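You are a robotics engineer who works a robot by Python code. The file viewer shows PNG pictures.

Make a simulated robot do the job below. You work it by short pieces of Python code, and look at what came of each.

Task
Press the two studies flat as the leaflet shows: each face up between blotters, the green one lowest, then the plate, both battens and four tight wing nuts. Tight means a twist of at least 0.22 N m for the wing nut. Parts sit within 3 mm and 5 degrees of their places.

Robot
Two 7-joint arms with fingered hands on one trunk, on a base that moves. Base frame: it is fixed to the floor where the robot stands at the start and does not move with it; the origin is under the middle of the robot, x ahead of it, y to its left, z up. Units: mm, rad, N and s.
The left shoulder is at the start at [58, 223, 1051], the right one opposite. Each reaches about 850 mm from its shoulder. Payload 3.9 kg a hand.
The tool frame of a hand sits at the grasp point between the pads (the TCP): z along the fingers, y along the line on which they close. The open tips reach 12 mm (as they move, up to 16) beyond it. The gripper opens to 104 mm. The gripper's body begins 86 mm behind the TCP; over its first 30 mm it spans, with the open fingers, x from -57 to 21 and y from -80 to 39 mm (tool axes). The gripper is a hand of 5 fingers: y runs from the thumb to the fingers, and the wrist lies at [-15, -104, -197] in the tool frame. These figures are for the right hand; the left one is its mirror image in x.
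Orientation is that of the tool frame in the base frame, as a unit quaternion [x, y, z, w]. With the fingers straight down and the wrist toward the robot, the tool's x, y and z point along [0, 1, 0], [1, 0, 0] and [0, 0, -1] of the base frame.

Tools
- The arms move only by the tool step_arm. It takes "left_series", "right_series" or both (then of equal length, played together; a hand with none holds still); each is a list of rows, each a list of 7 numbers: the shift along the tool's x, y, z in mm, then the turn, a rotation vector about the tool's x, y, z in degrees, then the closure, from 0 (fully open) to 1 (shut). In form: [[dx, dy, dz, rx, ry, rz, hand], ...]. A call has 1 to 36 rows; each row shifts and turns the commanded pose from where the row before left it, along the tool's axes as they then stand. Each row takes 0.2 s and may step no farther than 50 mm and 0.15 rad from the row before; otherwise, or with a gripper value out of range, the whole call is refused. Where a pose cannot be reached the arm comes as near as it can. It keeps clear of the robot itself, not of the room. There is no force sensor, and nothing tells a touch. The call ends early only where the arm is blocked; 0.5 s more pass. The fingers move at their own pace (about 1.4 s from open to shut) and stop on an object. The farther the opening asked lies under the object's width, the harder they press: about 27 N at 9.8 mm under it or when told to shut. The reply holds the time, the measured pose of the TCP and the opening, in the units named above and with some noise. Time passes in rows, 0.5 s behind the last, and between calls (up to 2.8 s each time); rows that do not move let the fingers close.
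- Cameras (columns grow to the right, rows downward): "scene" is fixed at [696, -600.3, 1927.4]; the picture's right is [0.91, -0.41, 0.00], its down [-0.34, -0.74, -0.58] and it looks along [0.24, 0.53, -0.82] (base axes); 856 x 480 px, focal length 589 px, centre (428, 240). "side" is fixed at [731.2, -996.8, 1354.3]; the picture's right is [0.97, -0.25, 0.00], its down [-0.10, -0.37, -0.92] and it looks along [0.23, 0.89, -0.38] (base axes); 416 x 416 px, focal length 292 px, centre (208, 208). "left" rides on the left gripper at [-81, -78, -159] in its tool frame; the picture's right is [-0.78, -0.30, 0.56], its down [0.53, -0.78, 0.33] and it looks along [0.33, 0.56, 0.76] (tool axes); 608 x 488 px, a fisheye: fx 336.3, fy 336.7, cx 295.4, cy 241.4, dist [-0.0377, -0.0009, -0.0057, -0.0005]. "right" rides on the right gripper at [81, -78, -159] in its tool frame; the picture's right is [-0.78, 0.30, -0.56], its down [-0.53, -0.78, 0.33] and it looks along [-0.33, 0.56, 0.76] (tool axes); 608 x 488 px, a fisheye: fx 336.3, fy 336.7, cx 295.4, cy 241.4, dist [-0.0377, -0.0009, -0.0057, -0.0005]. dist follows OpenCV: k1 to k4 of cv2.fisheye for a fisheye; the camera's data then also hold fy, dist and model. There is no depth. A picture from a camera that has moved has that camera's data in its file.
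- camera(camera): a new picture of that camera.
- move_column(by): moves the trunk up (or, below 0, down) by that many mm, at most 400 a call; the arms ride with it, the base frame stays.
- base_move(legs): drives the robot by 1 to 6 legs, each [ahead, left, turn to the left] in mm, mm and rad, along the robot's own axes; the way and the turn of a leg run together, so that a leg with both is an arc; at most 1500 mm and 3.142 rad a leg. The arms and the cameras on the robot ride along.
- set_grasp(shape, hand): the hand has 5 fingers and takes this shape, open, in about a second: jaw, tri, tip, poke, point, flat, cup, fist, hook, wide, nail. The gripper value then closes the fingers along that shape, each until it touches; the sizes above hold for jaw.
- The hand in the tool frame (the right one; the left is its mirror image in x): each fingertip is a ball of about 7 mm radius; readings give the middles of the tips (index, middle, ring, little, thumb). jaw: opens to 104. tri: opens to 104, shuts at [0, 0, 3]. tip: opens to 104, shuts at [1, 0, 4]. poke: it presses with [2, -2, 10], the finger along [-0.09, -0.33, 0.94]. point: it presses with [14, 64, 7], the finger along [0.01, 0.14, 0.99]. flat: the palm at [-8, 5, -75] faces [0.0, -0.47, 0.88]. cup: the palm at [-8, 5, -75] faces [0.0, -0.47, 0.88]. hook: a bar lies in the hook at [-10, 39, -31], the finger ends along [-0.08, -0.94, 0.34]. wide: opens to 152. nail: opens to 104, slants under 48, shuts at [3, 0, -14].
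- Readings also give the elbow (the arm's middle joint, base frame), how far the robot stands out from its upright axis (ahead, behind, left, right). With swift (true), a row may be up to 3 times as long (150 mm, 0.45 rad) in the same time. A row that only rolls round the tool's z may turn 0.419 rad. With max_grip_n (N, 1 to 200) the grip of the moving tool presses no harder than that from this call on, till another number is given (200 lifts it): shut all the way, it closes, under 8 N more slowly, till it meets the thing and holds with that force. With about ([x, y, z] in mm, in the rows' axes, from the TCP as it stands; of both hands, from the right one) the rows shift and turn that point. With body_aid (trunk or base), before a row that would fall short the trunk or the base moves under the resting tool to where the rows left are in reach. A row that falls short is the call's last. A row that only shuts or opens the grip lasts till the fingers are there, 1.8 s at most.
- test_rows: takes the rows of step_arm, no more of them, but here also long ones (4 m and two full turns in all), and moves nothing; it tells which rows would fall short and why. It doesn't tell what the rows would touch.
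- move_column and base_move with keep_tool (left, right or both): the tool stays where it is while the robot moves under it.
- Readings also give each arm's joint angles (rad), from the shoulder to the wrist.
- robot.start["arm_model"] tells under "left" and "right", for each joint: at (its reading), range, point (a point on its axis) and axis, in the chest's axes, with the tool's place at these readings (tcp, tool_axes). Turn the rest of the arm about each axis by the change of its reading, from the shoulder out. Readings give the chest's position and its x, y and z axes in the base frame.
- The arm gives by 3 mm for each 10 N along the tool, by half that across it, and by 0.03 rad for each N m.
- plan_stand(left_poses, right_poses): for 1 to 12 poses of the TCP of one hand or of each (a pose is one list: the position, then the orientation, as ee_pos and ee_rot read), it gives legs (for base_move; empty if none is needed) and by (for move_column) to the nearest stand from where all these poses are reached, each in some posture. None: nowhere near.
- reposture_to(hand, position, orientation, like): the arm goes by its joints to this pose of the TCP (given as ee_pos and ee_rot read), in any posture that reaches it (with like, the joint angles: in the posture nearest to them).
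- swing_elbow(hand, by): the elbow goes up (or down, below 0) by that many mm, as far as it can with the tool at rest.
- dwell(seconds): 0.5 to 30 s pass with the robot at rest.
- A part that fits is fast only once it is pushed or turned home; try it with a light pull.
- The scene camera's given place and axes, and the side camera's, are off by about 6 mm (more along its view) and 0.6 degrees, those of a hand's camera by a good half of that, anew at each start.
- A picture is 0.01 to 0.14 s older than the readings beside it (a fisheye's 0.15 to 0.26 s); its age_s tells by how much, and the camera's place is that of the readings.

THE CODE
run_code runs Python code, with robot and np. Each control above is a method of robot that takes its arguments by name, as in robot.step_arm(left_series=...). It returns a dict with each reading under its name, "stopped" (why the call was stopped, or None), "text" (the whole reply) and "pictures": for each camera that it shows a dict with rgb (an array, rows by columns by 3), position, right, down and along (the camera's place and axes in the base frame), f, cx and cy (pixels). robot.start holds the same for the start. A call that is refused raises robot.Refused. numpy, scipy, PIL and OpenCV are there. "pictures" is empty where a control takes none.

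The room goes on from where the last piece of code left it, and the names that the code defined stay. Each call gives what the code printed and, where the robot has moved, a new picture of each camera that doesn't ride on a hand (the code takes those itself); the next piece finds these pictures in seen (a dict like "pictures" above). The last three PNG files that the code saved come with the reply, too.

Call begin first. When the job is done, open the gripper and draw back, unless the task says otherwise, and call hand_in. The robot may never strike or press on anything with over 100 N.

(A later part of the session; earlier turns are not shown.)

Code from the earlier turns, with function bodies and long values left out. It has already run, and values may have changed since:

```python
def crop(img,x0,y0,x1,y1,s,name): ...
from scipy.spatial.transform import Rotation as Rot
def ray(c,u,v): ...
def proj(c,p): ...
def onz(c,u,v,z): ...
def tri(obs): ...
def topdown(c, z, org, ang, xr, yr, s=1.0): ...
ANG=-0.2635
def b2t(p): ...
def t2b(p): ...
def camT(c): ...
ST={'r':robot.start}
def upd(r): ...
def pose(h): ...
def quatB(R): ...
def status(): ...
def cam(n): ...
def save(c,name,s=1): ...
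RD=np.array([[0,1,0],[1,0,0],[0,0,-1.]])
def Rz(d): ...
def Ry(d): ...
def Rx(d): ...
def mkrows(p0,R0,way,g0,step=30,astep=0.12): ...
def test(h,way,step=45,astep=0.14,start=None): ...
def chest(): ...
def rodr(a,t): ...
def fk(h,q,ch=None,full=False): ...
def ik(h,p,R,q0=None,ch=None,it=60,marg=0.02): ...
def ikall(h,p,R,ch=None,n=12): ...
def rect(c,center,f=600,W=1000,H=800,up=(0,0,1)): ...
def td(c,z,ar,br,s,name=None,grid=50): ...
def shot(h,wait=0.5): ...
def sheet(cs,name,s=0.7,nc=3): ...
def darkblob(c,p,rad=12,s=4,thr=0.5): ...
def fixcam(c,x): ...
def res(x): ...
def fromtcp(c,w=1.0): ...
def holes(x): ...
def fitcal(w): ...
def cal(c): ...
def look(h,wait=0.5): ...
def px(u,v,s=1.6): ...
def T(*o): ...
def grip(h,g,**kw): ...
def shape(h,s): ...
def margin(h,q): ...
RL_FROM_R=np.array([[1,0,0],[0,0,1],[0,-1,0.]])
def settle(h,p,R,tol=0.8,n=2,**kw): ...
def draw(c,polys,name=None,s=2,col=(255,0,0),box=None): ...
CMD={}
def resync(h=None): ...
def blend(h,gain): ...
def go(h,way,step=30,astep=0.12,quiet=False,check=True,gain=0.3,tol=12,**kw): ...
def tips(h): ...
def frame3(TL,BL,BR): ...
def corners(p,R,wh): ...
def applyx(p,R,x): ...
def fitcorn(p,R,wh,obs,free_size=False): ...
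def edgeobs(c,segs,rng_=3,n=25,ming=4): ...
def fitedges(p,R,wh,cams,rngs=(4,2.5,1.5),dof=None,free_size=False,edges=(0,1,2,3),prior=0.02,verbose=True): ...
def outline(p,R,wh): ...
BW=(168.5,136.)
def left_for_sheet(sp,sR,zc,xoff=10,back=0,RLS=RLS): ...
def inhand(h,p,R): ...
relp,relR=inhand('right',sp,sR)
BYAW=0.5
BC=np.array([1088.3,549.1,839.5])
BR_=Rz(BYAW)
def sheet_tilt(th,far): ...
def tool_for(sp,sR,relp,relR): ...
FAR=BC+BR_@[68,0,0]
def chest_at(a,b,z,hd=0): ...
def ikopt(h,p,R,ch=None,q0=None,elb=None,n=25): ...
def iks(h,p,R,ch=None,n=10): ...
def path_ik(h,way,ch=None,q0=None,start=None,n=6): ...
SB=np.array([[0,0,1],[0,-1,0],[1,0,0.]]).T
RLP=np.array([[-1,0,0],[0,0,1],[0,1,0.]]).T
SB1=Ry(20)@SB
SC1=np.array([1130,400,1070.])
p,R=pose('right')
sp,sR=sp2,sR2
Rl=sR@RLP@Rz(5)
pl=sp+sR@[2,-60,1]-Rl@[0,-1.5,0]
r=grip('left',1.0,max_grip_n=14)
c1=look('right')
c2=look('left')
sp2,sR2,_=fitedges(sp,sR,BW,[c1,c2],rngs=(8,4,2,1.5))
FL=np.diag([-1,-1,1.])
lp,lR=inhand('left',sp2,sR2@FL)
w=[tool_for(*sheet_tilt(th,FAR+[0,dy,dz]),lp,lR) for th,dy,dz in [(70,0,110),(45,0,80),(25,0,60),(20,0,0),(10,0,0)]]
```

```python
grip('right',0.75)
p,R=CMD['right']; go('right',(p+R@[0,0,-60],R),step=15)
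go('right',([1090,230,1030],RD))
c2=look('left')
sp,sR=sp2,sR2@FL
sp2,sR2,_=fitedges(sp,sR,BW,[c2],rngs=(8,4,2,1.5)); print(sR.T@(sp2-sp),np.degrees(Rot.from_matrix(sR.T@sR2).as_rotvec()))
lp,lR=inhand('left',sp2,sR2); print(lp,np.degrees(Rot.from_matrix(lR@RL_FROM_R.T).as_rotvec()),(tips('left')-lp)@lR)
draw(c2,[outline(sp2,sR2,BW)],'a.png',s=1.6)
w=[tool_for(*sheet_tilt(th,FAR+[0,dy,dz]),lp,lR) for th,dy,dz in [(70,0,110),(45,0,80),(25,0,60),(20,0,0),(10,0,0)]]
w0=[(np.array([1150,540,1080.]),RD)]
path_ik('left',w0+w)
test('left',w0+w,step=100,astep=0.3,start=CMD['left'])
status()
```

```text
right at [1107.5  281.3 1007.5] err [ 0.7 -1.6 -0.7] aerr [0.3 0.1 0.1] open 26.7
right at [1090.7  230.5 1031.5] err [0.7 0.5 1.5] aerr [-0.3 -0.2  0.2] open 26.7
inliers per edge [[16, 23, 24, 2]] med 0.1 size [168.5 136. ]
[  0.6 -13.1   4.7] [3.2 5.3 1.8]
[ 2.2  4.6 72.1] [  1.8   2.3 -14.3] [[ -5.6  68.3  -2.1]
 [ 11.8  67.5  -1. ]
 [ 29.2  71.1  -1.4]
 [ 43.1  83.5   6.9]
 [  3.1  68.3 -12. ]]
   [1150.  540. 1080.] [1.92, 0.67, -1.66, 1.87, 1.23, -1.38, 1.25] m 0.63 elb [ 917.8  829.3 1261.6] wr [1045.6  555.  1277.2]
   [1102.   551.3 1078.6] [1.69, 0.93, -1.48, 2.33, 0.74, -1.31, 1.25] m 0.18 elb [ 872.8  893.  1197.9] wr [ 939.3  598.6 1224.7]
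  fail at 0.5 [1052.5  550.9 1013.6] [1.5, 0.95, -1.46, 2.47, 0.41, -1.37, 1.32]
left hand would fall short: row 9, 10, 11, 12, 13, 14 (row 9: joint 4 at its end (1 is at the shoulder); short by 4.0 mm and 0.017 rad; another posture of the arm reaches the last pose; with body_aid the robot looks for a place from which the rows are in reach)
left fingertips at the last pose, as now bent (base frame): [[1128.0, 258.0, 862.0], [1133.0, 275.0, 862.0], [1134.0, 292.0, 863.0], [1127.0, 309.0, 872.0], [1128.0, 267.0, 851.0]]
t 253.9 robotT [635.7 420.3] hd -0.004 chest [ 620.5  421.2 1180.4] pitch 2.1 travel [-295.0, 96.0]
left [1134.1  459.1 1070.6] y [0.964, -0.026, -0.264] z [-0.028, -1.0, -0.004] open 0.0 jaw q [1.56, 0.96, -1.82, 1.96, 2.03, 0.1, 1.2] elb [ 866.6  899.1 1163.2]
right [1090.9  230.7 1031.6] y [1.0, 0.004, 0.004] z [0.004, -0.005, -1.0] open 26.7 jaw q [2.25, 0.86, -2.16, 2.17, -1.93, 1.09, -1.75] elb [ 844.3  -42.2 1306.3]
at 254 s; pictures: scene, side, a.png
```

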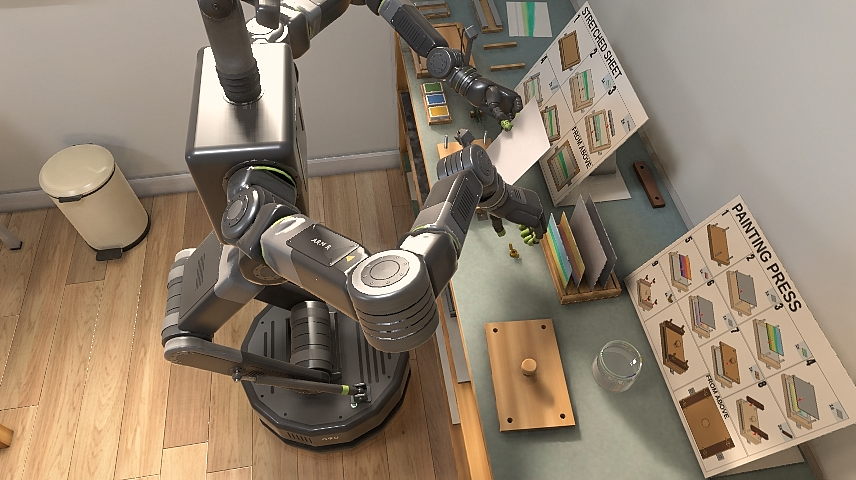

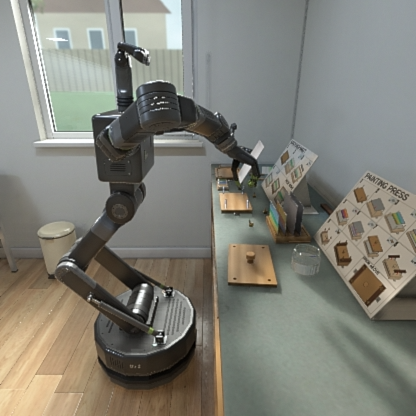

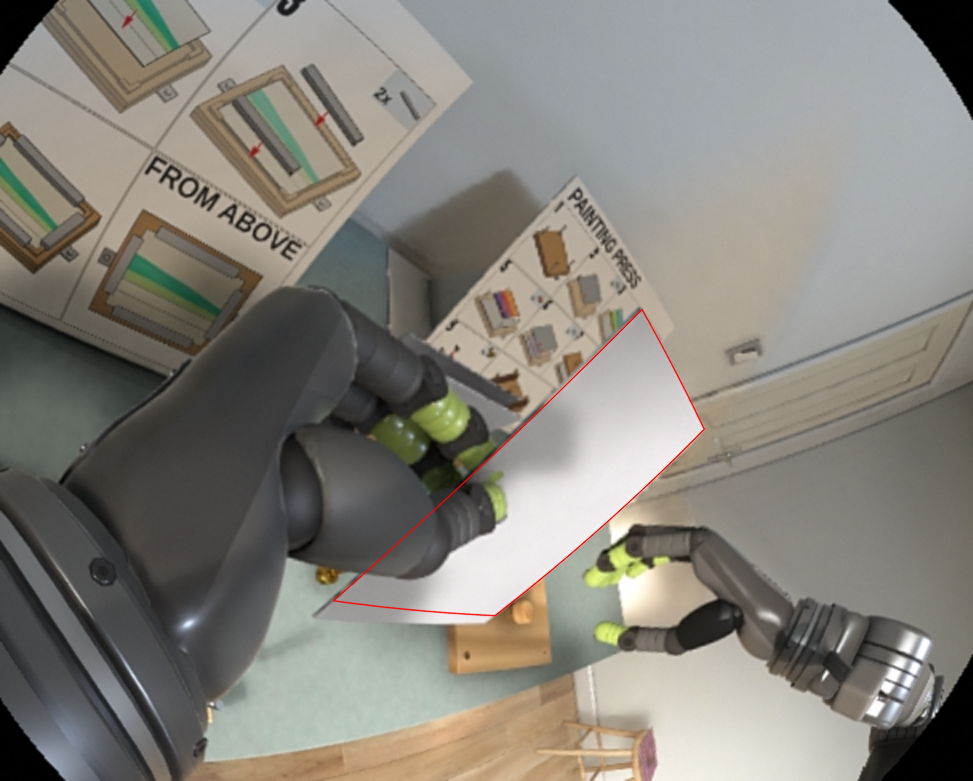

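```python
print(np.round(proj(c2,corners(sp,sR,BW))*1.6))
def nearest_corners(c,p,R,wh,uvs):
    pr_=proj(c,corners(p,R,wh))*1.6
    return [(c,int(np.argmin(np.linalg.norm(pr_-np.array(uv),axis=1))),*uv) for uv in uvs]
sp2,sR2=fitcorn(sp,sR,BW,nearest_corners(c2,sp,sR,BW,[(642,309),(704,429),(487,623),(313,617)]))
sp2,sR2,_=fitedges(sp2,sR2,BW,[c2],rngs=(2,1.5))
lp,lR=inhand('left',sp2,sR2); print(lp,np.degrees(Rot.from_matrix(lR@RL_FROM_R.T).as_rotvec()),(tips('left')-lp)@lR)
w=[tool_for(*sheet_tilt(th,FAR+[0,dy,dz]),lp,lR) for th,dy,dz in [(70,0,70),(45,0,60),(25,0,50),(20,0,0),(10,0,0)]]
for a,b,z in [(580,420,1180),(560,450,1180),(580,420,1240),(540,470,1140)]:
    ch=chest_at(a,b,z); print(a,b,z)
    path_ik('left',w,ch=ch,q0=[1.92,0.67,-1.66,1.87,1.23,-1.38,1.25],start=w0[0])
    path_ik('right',[(np.array([1146,549,855]),Ry(-10)@RD),(np.array([1293,265,954]),RD),(np.array([1293,265,1110]),RD)],ch=ch)
```

```text
[[313. 603.]
 [656. 320.]
 [713. 429.]
 [484. 604.]]
corner rms 0.32 size [168.5 136. ]
inliers per edge [[16, 23, 24, 23]] med 0.17 size [168.5 136. ]
[ 2.4 -2.4 57.6] [ -0.   2. -14.] [[-8.5 53.8  6.8]
 [ 8.9 53.2  7.8]
 [26.2 56.9  7.4]
 [40.1 69.2 16.1]
 [ 0.1 54.3 -3.1]]
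580 420 1180
   [1115.3  548.5 1028.3] [1.49, 0.82, -1.43, 2.06, 0.64, -1.18, 1.11] m 0.46 elb [ 835.3  870.2 1153.7] wr [ 956.9  593.8 1179.6]
   [1068.9  548.   989.8] [0.86, 0.87, -1.21, 2.31, -0.28, -1.19, 1.21] m 0.2 elb [ 770.4  880.4 1029.8] wr [ 861.4  592.9 1060.2]
   [1043.3  547.8  944.5] [0.26, 0.74, -0.95, 2.16, -1.16, -0.9, 1.43] m 0.35 elb [668.  852.3 935.5] wr [824.2 592.6 939.7]
   [1038.9  547.8  884.4] [0.15, 0.66, -0.94, 1.93, -1.57, -0.87, 1.75] m 0.58 elb [642.4 831.5 913.6] wr [821.1 592.5 860.6]
   [1032.9  547.7  863.4] [0.26, 0.65, -1.15, 1.72, -1.81, -1.13, 1.98] m 0.79 elb [669.3 827.6 916.6] wr [822.5 592.5 802.1]
   [1146.  549.  855.] [1.48, -0.15, -1.91, 1.15, -2.44, 1.15, -1.48] m 0.25 elb [ 917.8  263.5 1133.3] wr [1008.7  533.9 1031.1]
   [1293.  265.  954.] [1.62, 0.31, -1.72, 0.84, -1.85, 0.93, -2.47] m 0.53 elb [ 917.9  116.6 1179.7] wr [1188.5  250.1 1151.3]
   [1293.  265. 1110.] [1.84, 0.25, -1.63, 0.71, -1.72, 1.16, -2.64] m 0.36 elb [ 913.4  135.  1252.8] wr [1188.5  250.1 1307.2]
560 450 1180
   [1115.3  548.5 1028.3] [1.5, 0.71, -1.44, 1.96, 0.63, -1.19, 1.12] m 0.56 elb [ 839.5  872.1 1154.6] wr [ 956.9  593.8 1179.6]
   [1068.9  548.   989.8] [0.9, 0.74, -1.23, 2.22, -0.27, -1.22, 1.19] m 0.29 elb [ 777.4  881.3 1020.1] wr [ 861.4  592.9 1060.1]
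   [1043.3  547.8  944.5] [0.33, 0.63, -0.97, 2.09, -1.12, -0.89, 1.36] m 0.42 elb [669.5 852.4 919.2] wr [824.2 592.6 939.7]
   [1038.9  547.8  884.4] [0.21, 0.56, -0.96, 1.87, -1.54, -0.86, 1.7] m 0.65 elb [642.2 834.  899.8] wr [821.1 592.5 860.6]
   [1032.9  547.7  863.4] [0.32, 0.56, -1.17, 1.66, -1.78, -1.11, 1.95] m 0.86 elb [668.5 832.  905.9] wr [822.5 592.5 802.1]
   [1146.  549.  855.] [1.49, -0.07, -1.92, 1.17, -2.44, 1.11, -1.51] m 0.33 elb [ 902.1  270.1 1135.4] wr [1008.7  534.  1031.1]
   [1293.  265.  954.] [1.59, 0.27, -1.68, 0.65, -1.77, 0.9, -2.66] m 0.34 elb [ 900.5  158.1 1172.9] wr [1188.5  250.1 1151.3]
   [1293.  265. 1110.] [1.82, 0.18, -1.6, 0.46, -1.67, 1.14, -2.84] m 0.17 elb [ 898.1  186.5 1247.5] wr [1188.4  250.1 1307.2]
580 420 1240
   [1115.3  548.5 1028.3] [1.22, 0.79, -1.38, 1.96, 0.48, -1.09, 1.09] m 0.55 elb [ 814.8  861.2 1168.2] wr [ 956.9  593.8 1179.6]
   [1068.9  548.   989.8] [0.59, 0.8, -1.12, 2.14, -0.45, -1.02, 1.23] m 0.37 elb [ 727.7  864.7 1049.1] wr [ 861.4  592.9 1060.1]
   [1043.3  547.8  944.5] [0.15, 0.66, -0.92, 1.93, -1.38, -0.81, 1.65] m 0.58 elb [639.9 830.  978.2] wr [824.2 592.5 939.7]
   [1038.9  547.8  884.4] [0.19, 0.61, -1.09, 1.67, -1.68, -0.98, 1.97] m 0.84 elb [651.4 817.4 972.4] wr [821.1 592.5 860.6]
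   [1032.9  547.7  863.4] [0.28, 0.55, -1.26, 1.42, -1.85, -1.24, 2.16] m 0.77 elb [674.5 798.5 968. ] wr [822.5 592.5 802.1]
   [1146.  549.  855.] [1.27, -0.22, -1.94, 0.91, -2.51, 1.02, -1.52] m 0.19 elb [ 883.5  285.3 1150.6] wr [1008.8  534.1 1031.1]
   [1293.  265.  954.] [1.43, 0.18, -1.7, 0.56, -1.82, 0.81, -2.61] m 0.39 elb [ 904.2  157.8 1202.1] wr [1188.4  250.1 1151.2]
   [1293.  265. 1110.] [1.67, 0.2, -1.64, 0.6, -1.74, 1.06, -2.68] m 0.32 elb [ 903.2  150.8 1281.4] wr [1188.5  250.1 1307.2]
540 470 1140
   [1115.3  548.5 1028.3] [1.67, 0.64, -1.46, 1.9, 0.74, -1.22, 1.12] m 0.61 elb [ 846.1  873.7 1145.3] wr [ 956.9  593.8 1179.6]
   [1068.9  548.   989.8] [1.14, 0.69, -1.3, 2.22, -0.14, -1.32, 1.2] m 0.29 elb [ 806.1  887.3 1013.8] wr [ 861.4  592.9 1060.1]
   [1043.3  547.8  944.5] [0.49, 0.59, -1.01, 2.15, -0.96, -0.97, 1.2] m 0.36 elb [695.3 861.1 883.7] wr [824.2 592.6 939.7]
   [1038.9  547.8  884.4] [0.29, 0.51, -0.93, 1.96, -1.39, -0.82, 1.49] m 0.56 elb [646.8 840.4 853.7] wr [821.1 592.5 860.6]
   [1032.9  547.7  863.4] [0.36, 0.53, -1.09, 1.77, -1.72, -1.01, 1.81] m 0.74 elb [662.2 843.2 859.7] wr [822.5 592.5 802.1]
   [1146.  549.  855.] [1.62, -0.0, -1.89, 1.26, -2.37, 1.13, -1.55] m 0.4 elb [ 899.4  266.4 1122.2] wr [1008.8  534.  1031.1]
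   [1293.  265.  954.] [1.69, 0.26, -1.63, 0.56, -1.72, 0.96, -2.78] m 0.23 elb [ 893.4  180.7 1148.8] wr [1188.4  250.1 1151.2]
  fail at 0.8333333333333333 [1293  265 1110] [1.84, 0.16, -1.57, 0.35, -1.66, 1.12, -2.94]
at 254 s; pictures: none, as the robot has not moved
```

```python
def drive(legs,**kw):
    r=upd(robot.base_move(legs=legs,**kw)); resync(); x,y,hd=r['robot x, y, heading']; print('robot',b2t([x,y,0])[:2],round(hd-ANG,3)); return r
def drive_to(a,b,hd=0,**kw):
    x,y,h0=ST['r']['robot x, y, heading']; p=b2t([x,y,0]); h0-=ANG
    d=Rot.from_euler('z',-h0).apply([a-p[0],b-p[1],0]); return drive([[float(d[0]),float(d[1]),float(hd-h0)]],**kw)
go('left',([1170,530,1080],RD),step=15,astep=0.07)
drive_to(570,440)
go('left',w[:3],step=15,astep=0.07)
go('right',([1130,400,960],Ry(-5)@RD))
c1=look('right'); c2=look('left')
p,R=pose('left'); sp,sR=p+R@lp,R@lR
draw(c1,[outline(sp,sR,BW)],'a.png',s=1.6);draw(c2,[outline(sp,sR,BW)],'b.png',s=1.6)
status()
```

```text
left at [1169.6  529.5 1081.4] err [-0.4 -0.5  1.4] aerr [-0.1 -0.2  0.3] open 0.0
robot [569.9 440.1] -0.007
left at [1042.3  545.6  942.6] err [-1.  -2.2 -1.9] aerr [-0.4 -0.3 -0.1] open 0.0
right at [1128.9  399.2  960.9] err [-1.1 -0.8  0.9] aerr [0.2 0.2 0.1] open 26.7
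t 268.4 robotT [570.2 440.1] hd -0.007 chest [ 555.8  440.8 1179.2] pitch 2.1 travel [-295.0, 97.0]
left [1042.6  547.   942.6] y [0.406, -0.231, 0.884] z [0.905, -0.029, -0.423] open 0.0 jaw q [1.35, 0.65, -2.22, 2.14, -0.86, -1.68, 1.87] elb [ 852.9  849.7 1097.5]
right [1128.8  399.   961. ] y [0.996, 0.002, 0.084] z [0.084, 0.004, -0.996] open 26.7 jaw q [1.94, 0.32, -2.1, 1.7, -2.11, 1.02, -1.51] elb [ 898.1  128.1 1273.8]
at 268 s; pictures: scene, side, a.png, b.png
```

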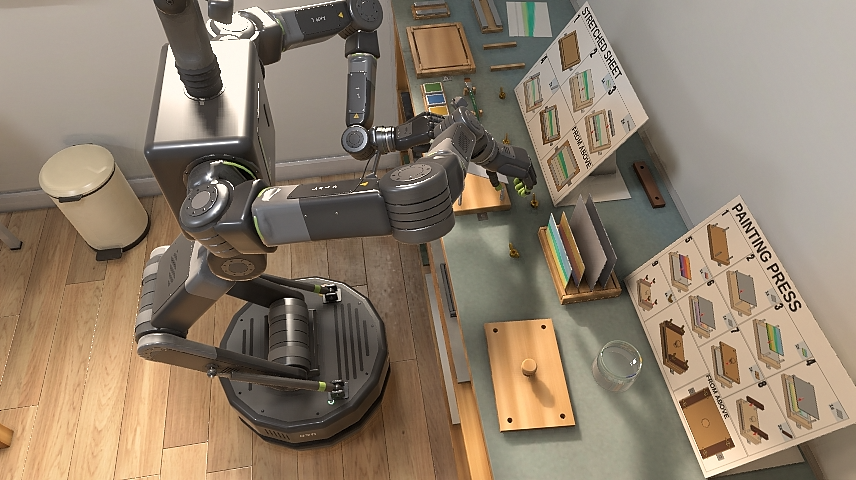

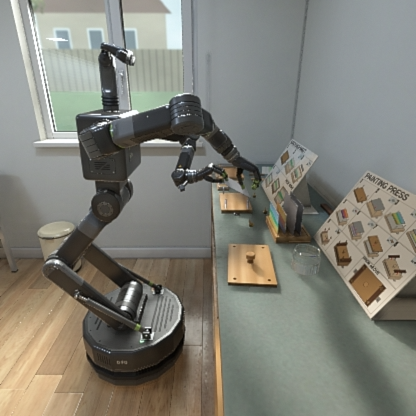

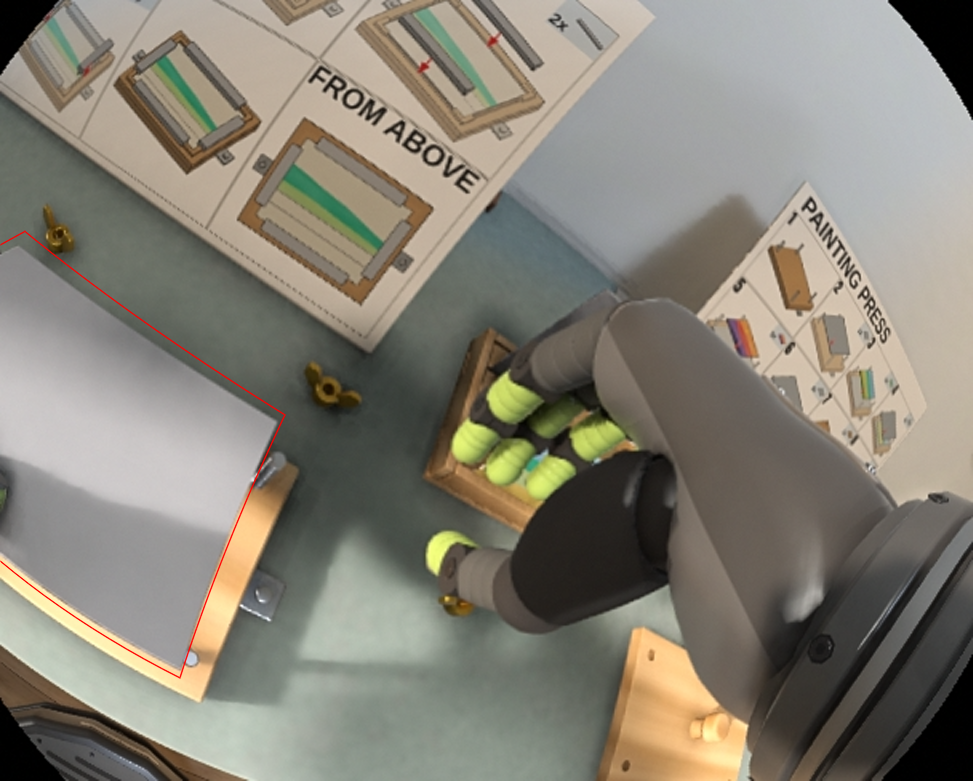

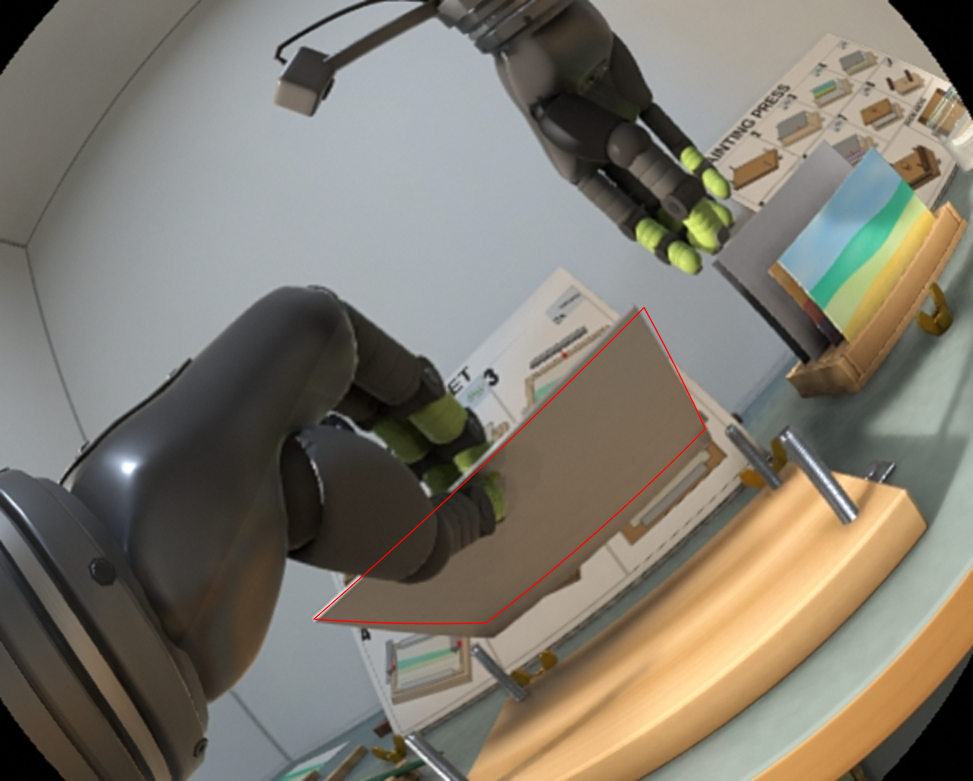

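```python
shape('right','poke')
go('right',([1075,480,1005],Ry(-5)@RD))
c1=look('right'); c2=look('left')
def shiftcam(c,d):
    c=dict(c); c['position']=c['position']-np.array(d); return c
sp,sR=fitcorn(sp,sR,BW,nearest_corners(c2,sp,sR,BW,[(637,306),(712,437),(492,638),(313,622)]))
sp,sR,_=fitedges(sp,sR,BW,[shiftcam(c1,sR[:,2]*2),c2],rngs=(4,2,1.5))
def report(sp,sR,wh=BW):
    C_=corners(sp,sR,wh); print('sheet corners rel. base (a,b,z):',np.round((C_-BC)@BR_,1).tolist())
report(sp,sR)
lp,lR=inhand('left',sp,sR); print(lp,np.degrees(Rot.from_matrix(lR@RL_FROM_R.T).as_rotvec()))
BO=outline(BC,BR_@RD,(220,140))
draw(c1,[outline(sp+2*sR[:,2],sR,BW),BO],'a.png',s=1.6);draw(c2,[outline(sp,sR,BW),BO],'b.png',s=1.6)
```

```text
right at [1076.9  479.9 1007. ] err [ 1.9 -0.1  2. ] aerr [ 0.1 -0.4  0.1] open 0.1
corner rms 0.34 size [168.5 136. ]
inliers per edge [[17, 23, 25, 0], [10, 22, 21, 23]] med 0.22 size [168.5 136. ]
sheet corners rel. base (a,b,z): [[-56.2, 84.9, 103.8], [-54.2, -83.6, 108.8], [64.9, -84.1, 43.0], [62.8, 84.4, 38.0]]
[ 2.4 -6.4 57.8] [  4.1   1.5 -15.5]
at 272 s; pictures: scene, side, a.png, b.png
```

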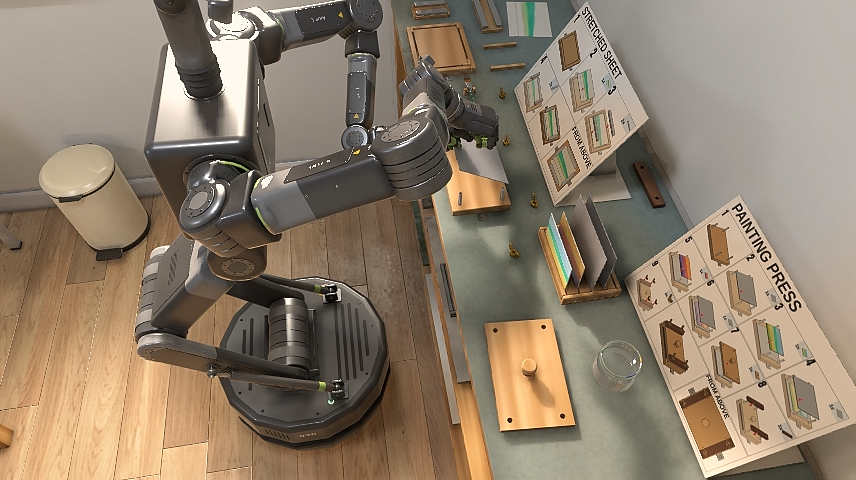

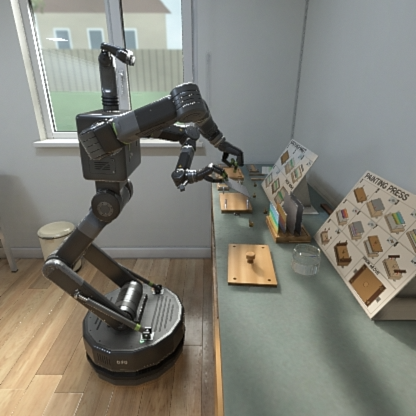

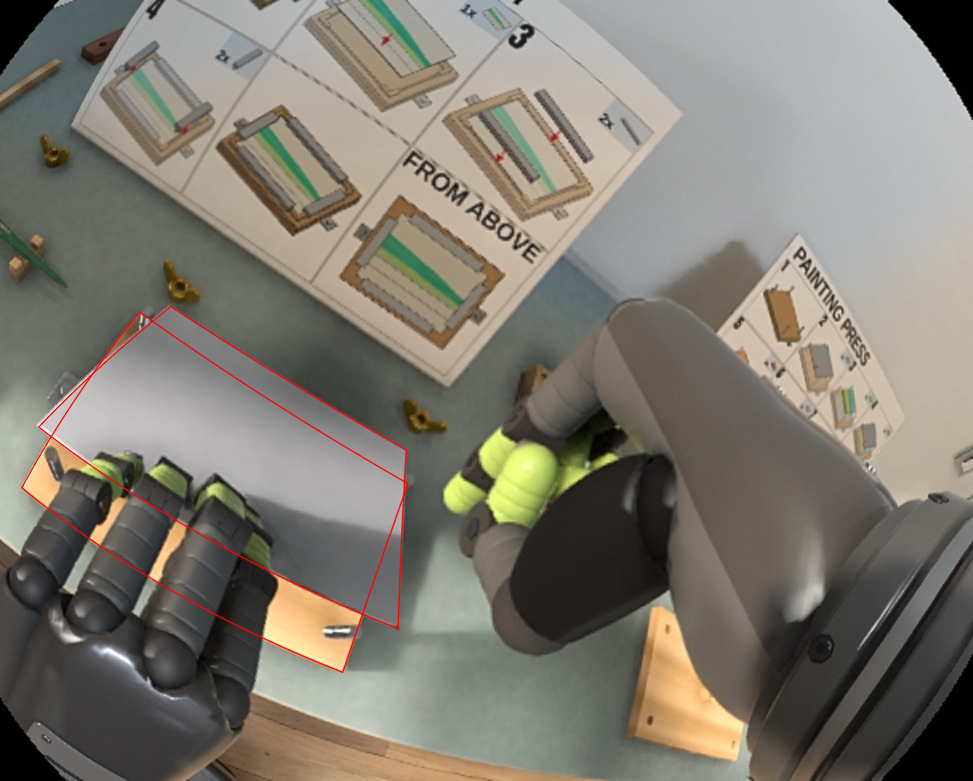

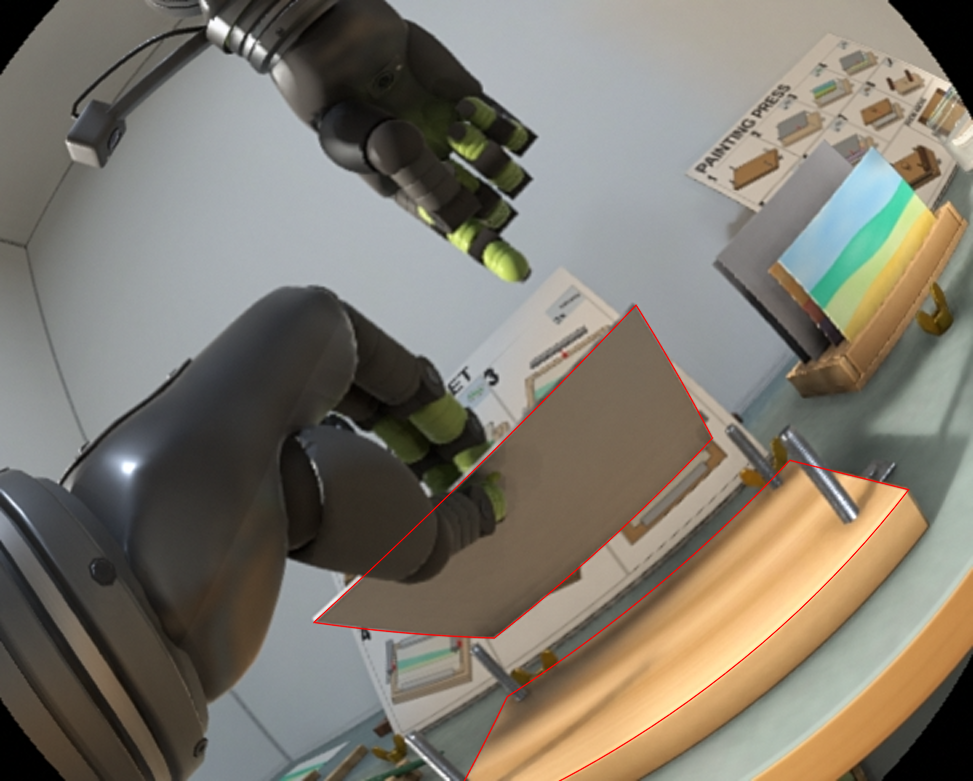

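```python
def meas_sheet(lp,lR,rngs=(5,2.5,1.5),pic=True):
    global c1,c2
    c1=look('right'); c2=look('left',0)
    p,R=pose('left'); sp,sR=p+R@lp,R@lR
    sp,sR,_=fitedges(sp,sR,BW,[shiftcam(c1,sR[:,2]*2),c2],rngs=rngs)
    report(sp,sR)
    if pic:
        save(np.hstack([draw(c1,[outline(sp+2*sR[:,2],sR,BW),BO],s=2,box=(0,130,330,488)),draw(c2,[outline(sp,sR,BW),BO],s=2,box=(178,130,608,488))]),'a.png')
    return sp,sR
go('left',[tool_for(*sheet_tilt(22,FAR+[0,0,25]),lp,lR),tool_for(*sheet_tilt(15,FAR+[0,0,7]),lp,lR)],step=8,astep=0.04)
go('right',([1085,480,960],Ry(-5)@RD))
sp,sR=meas_sheet(lp,lR); lp,lR=inhand('left',sp,sR); print(lp,np.degrees(Rot.from_matrix(lR@RL_FROM_R.T).as_rotvec()))
status()
```

```text
left at [1034.6  547.7  880.7] err [-0.4  1.  -0.1] aerr [ 0.   0.2 -0.1] open 0.0
right at [1087.1  480.3  960.4] err [2.1 0.3 0.4] aerr [-0.   0.1  0.1] open 0.1
inliers per edge [[14, 23, 25, 25], [6, 19, 0, 19]] med 0.23 size [168.5 136. ]
sheet corners rel. base (a,b,z): [[-63.7, 85.0, 43.7], [-63.2, -83.5, 42.1], [67.5, -82.7, 4.3], [66.9, 85.8, 5.9]]
[ 2.1 -6.5 58. ] [  5.1   1.7 -14.9]
t 276.0 robotT [570.2 440.1] hd -0.007 chest [ 554.9  440.3 1180. ] pitch 2.1 travel [-295.0, 97.0]
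left [1034.3  548.1  880.5] y [0.182, -0.263, 0.947] z [0.98, -0.028, -0.196] open 0.0 jaw q [0.98, 0.61, -2.06, 1.79, -1.29, -1.67, 1.9] elb [ 814.5  838.1 1010.3]
right [1086.7  480.4  960.4] y [0.996, 0.001, 0.087] z [0.087, -0.001, -0.996] open 0.1 poke q [1.93, 0.12, -2.04, 1.7, -2.09, 1.16, -1.35] elb [ 908.5  194.3 1273. ]
at 276 s; pictures: scene, side, a.png
```

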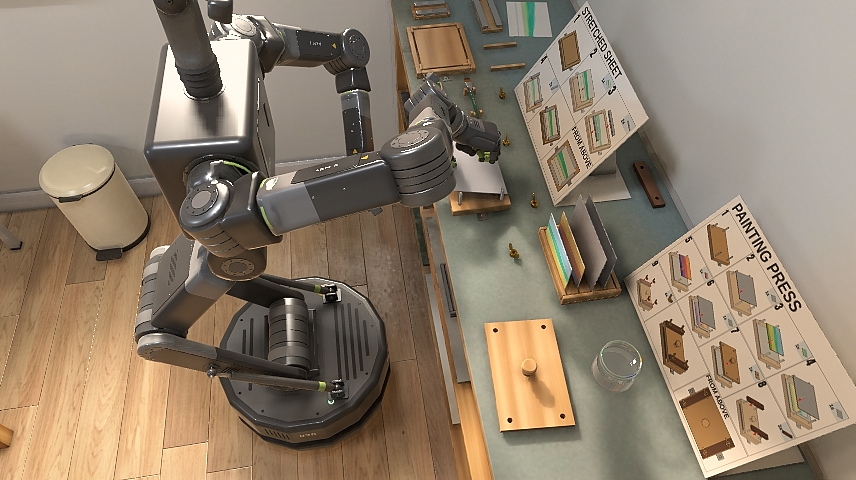

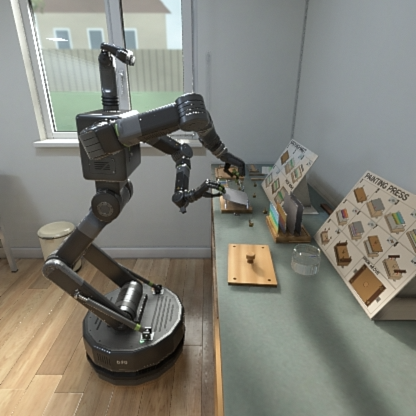

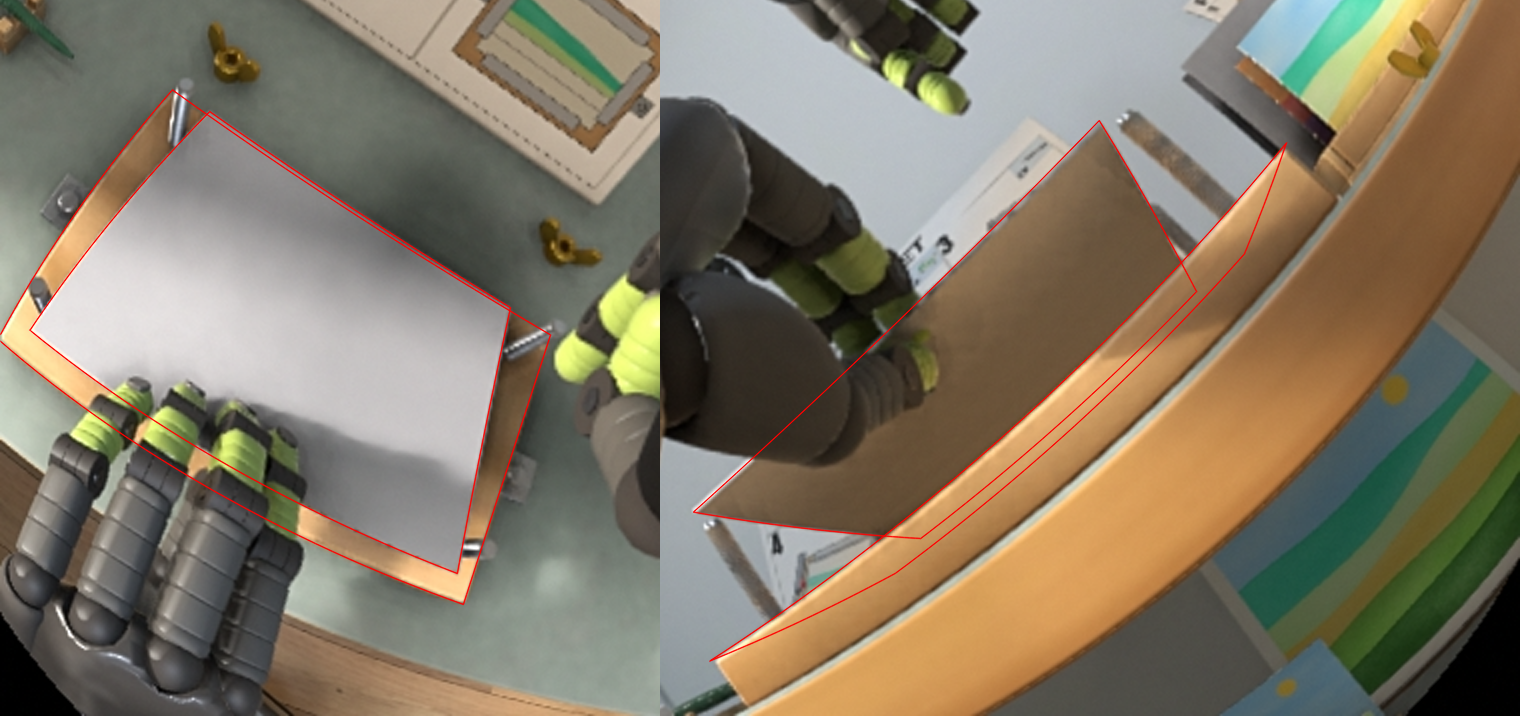

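```python
pT,_=tool_for(*sheet_tilt(13,FAR+[0,0,0]),lp,lR); _,RTl=tool_for(*sheet_tilt(15.5,FAR),lp,lR)
go('left',(pT,RTl),step=3,gain=0)
sp,sR=meas_sheet(lp,lR); print(pose('left')[0],tips('left').tolist())
RH=Ry(-8)@RD
def poke_pose(h,tip,R): return np.array(tip,float)-R@np.array([2 if h=='right' else -2,0,10.5]),R
tip=BC+BR_@[56,0,0]+[0,0,2+12*np.tan(np.radians(13))]
go('right',[poke_pose('right',tip+[0,0,70],RH),poke_pose('right',tip+[0,0,10],RH)],step=15)
c=look('right'); draw(c,[outline(sp+2*sR[:,2],sR,BW),BO,tip],'b.png',s=1.6)
```

```text
left at [1034.3  546.8  869.1] err [ 0.9 -0.5  0.4] aerr [-0.2  0.   0.3] open 0.0
inliers per edge [[12, 25, 25, 24], [9, 9, 25, 13]] med 0.17 size [168.5 136. ]
sheet corners rel. base (a,b,z): [[-65.0, 84.3, 30.5], [-64.4, -84.2, 30.8], [68.2, -83.7, 0.4], [67.6, 84.8, 0.2]]
[1034.3  546.9  869.1] [[-4.8, 6.7, 3.5], [9.8, 3.3, 4.0], [26.4, -0.5, -0.7], [42.7, 3.7, -13.0], [-0.1, -5.9, 2.8]]
right at [1145.3  546.8  864. ] err [ 2.5 -0.8 -0.7] aerr [-0.1 -0.   0. ] open 0.1
at 281 s; pictures: scene, side, a.png, b.png
```

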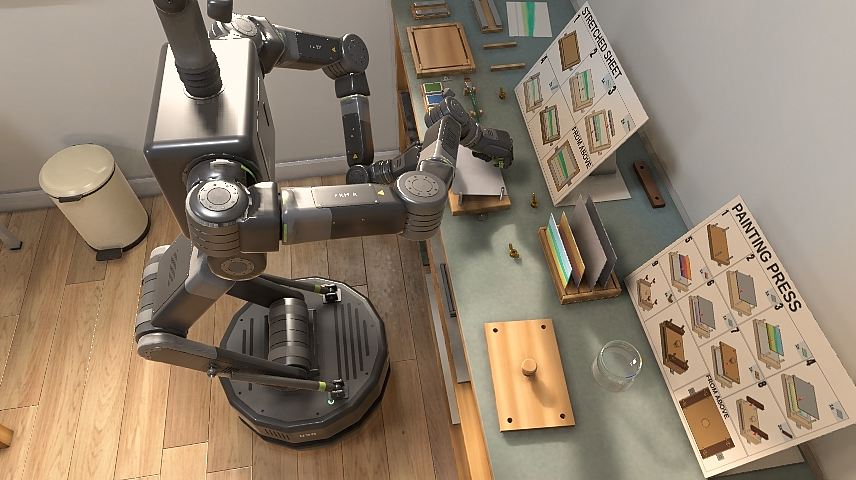

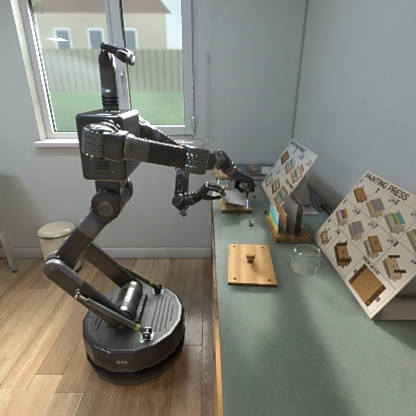

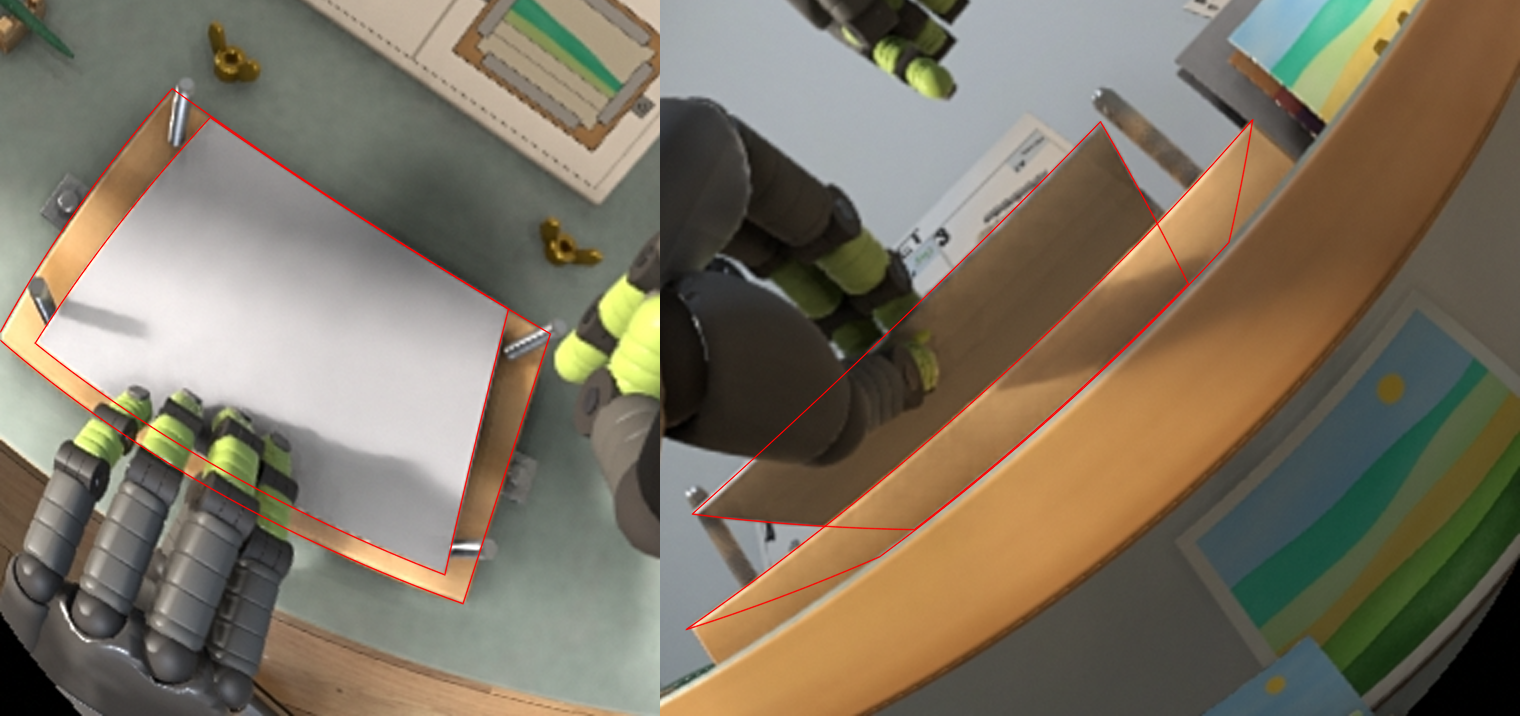

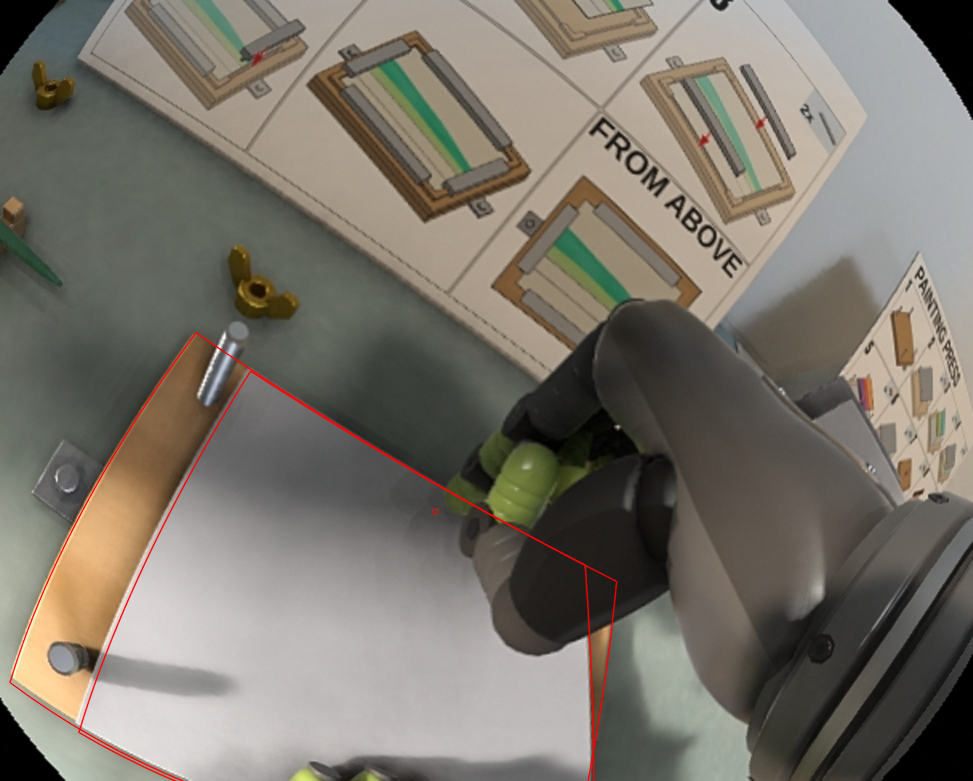

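```python
go('right',poke_pose('right',tip+[0,0,-3],RH),step=3,gain=0); print(tips('right')[0])
p,R=CMD['left']
go('left',[(p+[0,0,3],R,0.88,6)],gain=0); print(tips('left').tolist())
ca=look('left',0.5)
go('left',[(p+[-12,0,1],R,0.88,5),(p+[-32,0,-1],R,0.88,8),(p+[-60,0,5],R,0.88)],gain=0)
cb=look('left',0.5)
p,R=CMD['right']; go('right',(p+[0,0,25],R),step=6)
go('right',([1075,490,950],Ry(-5)@RD))
c1=look('right')
def flat_fit(cs,z,wh,p0=None,rngs=(5,2.5,1.5),edges=(0,1,2,3)):
    p0=np.array([*BC[:2],z]) if p0 is None else np.array([*p0[:2],z])
    sp,sR,_=fitedges(p0,BR_@RD,wh,cs,rngs=rngs,dof=[1,1,0,0,0,1],edges=edges)
    return sp,sR
def yaw_of(R): return np.degrees(np.arctan2(R[1,1],R[0,1]))
sp,sR=flat_fit([c1],841.5,BW); bp,bR=flat_fit([c1],839.5,(220,140),edges=(1,2,3))
print('sheet',sp,yaw_of(sR),'base',bp,yaw_of(bR))
draw(c1,[outline(sp,sR,BW),outline(bp,bR,(220,140))],'a.png',s=3,box=(0,150,360,470))
sheet([ca,cb],'b.png',1.2,2)
```

```text
right at [1142.4  545.9  855. ] err [-0.4 -1.7  3.3] aerr [-0.1 -0.2 -0.1] open 0.1
[2.5 0.1 3.2]
left at [1033.5  546.9  871.9] err [ 0.2 -0.4  0.2] aerr [-0.1 -0.   0.1] open 16.0
[[-5.7, 13.3, 4.6], [10.8, 13.7, 3.5], [28.0, 13.8, 0.0], [43.0, 16.1, -13.1], [0.0, -17.3, 3.1]]
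left at [972.7 546.9 873.7] err [-0.6 -0.4 -0. ] aerr [-0.2 -0.1  0.1] open 13.7
right at [1142.4  546.8  876.2] err [-0.4 -0.8 -0.5] aerr [ 0.  -0.1 -0.1] open 0.1
right at [1072.9  492.1  949. ] err [-2.1  2.1 -1. ] aerr [-0.4 -0.2 -0.1] open 0.1
inliers per edge [[25, 24, 0, 0]] med 0.18 size [168.5 136. ]
inliers per edge [[0, 14, 5, 23]] med 0.27 size [220. 140.]
sheet [1088.   550.2  841.5] 0.8055603798314466 base [1088.2  548.9  839.5] 0.5758648054060911
at 293 s; pictures: scene, side, a.png, b.png
```

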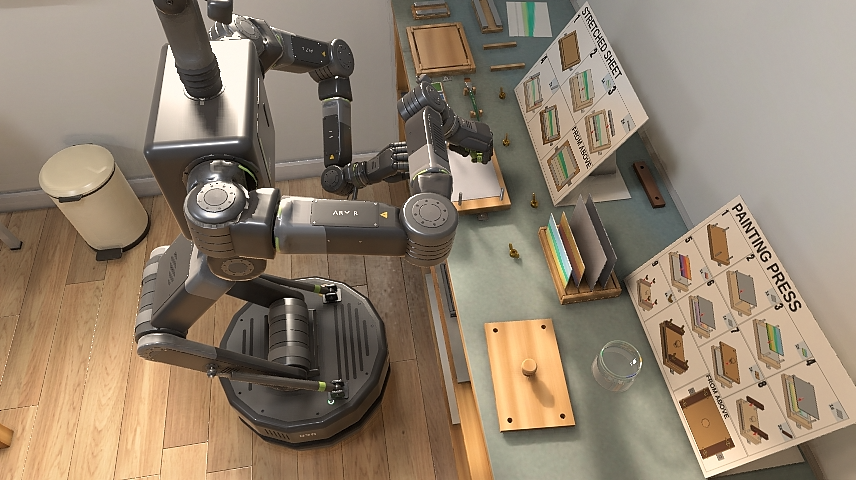

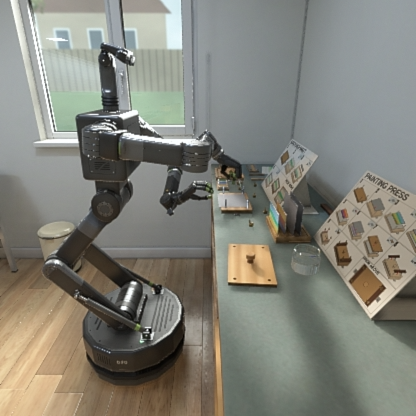

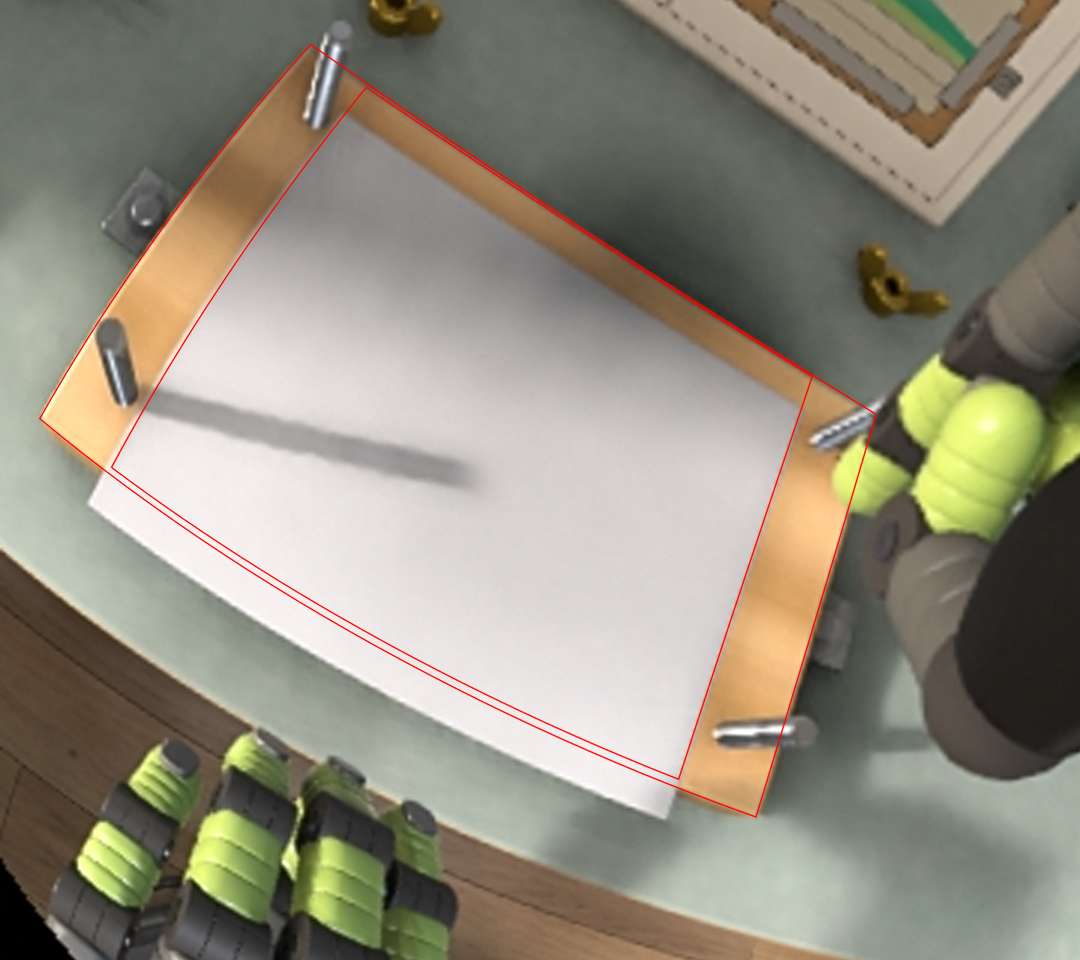

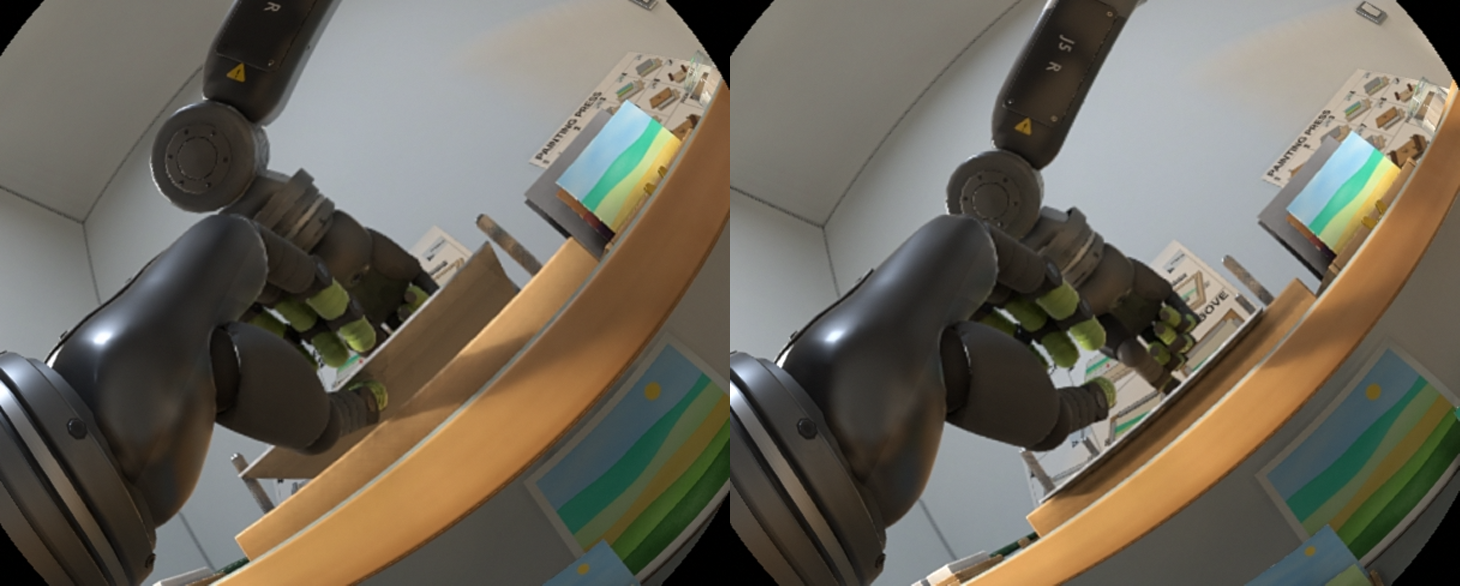

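```python
p,R=CMD['left']
go('left',[(p+[0,0,50],R),([1030,680,980],Ry(-45)@RD),([1070,720,1010],RD)])
def flat_fit2(cs,z,wh,p0,yaw0=BYAW,rngs=(5,2.5,1.5),edges=(0,1,2,3)):
    sp,sR,_=fitedges(np.array([*p0[:2],z]),Rz(yaw0)@RD,wh,cs,rngs=rngs,dof=[1,1,0,0,0,1],edges=edges)
    return sp,sR
def rel(sp,sR): return np.round([*((sp-BC)@BR_)[:2],yaw_of(sR)-BYAW],1)
sp,sR=flat_fit2([c1],841.5,BW,BC+[-13,1,0]); print(rel(sp,sR))
RP=Ry(-20)@RD
def ball_pose(h,ball,R): return np.array(ball,float)-R@np.array([2.2 if h=='right' else -2.2,2,3.5]),R
def BP(a,b,z): return BC+BR_@np.array([a,b,0.])+[0,0,z]
go('right',[ball_pose('right',BP(-100,0,50),RP),ball_pose('right',BP(-100,0,4),RP)],step=15)
print(tips('right')[0])
go('right',ball_pose('right',BP(-80,0,4),RP),step=3)
c1=look('right');c2=look('left',0)
sp,sR=flat_fit2([c1,c2],841.5,BW,BC+[-5,1,0]); print(rel(sp,sR))
save(np.hstack([draw(c1,[outline(sp,sR,BW),BO],s=2,box=(0,100,400,488)),draw(c2,[outline(sp,sR,BW),BO],s=2,box=(250,100,608,488))]),'a.png')
```

```text
left at [1069.6  718.3 1009.7] err [-0.4 -1.7 -0.3] aerr [-0.4  0.3 -0. ] open 13.7
inliers per edge [[25, 25, 25, 0]] med 0.16 size [168.5 136. ]
[-12.4   1.1   0.1]
right at [986.5 545.4 847.7] err [ 1.3 -0.7  1.6] aerr [-0.2 -0.2 -0.1] open 0.1
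[2.2 0.9 2.9]
right at [1006.2  546.   847.2] err [ 1.  -0.2  1.1] aerr [-0.2 -0.2 -0.1] open 0.1
inliers per edge [[0, 2, 11, 25], [25, 0, 14, 24]] med 0.24 size [168.5 136. ]
[-6.8  2.7  0.1]
at 301 s; pictures: scene, side, a.png
```

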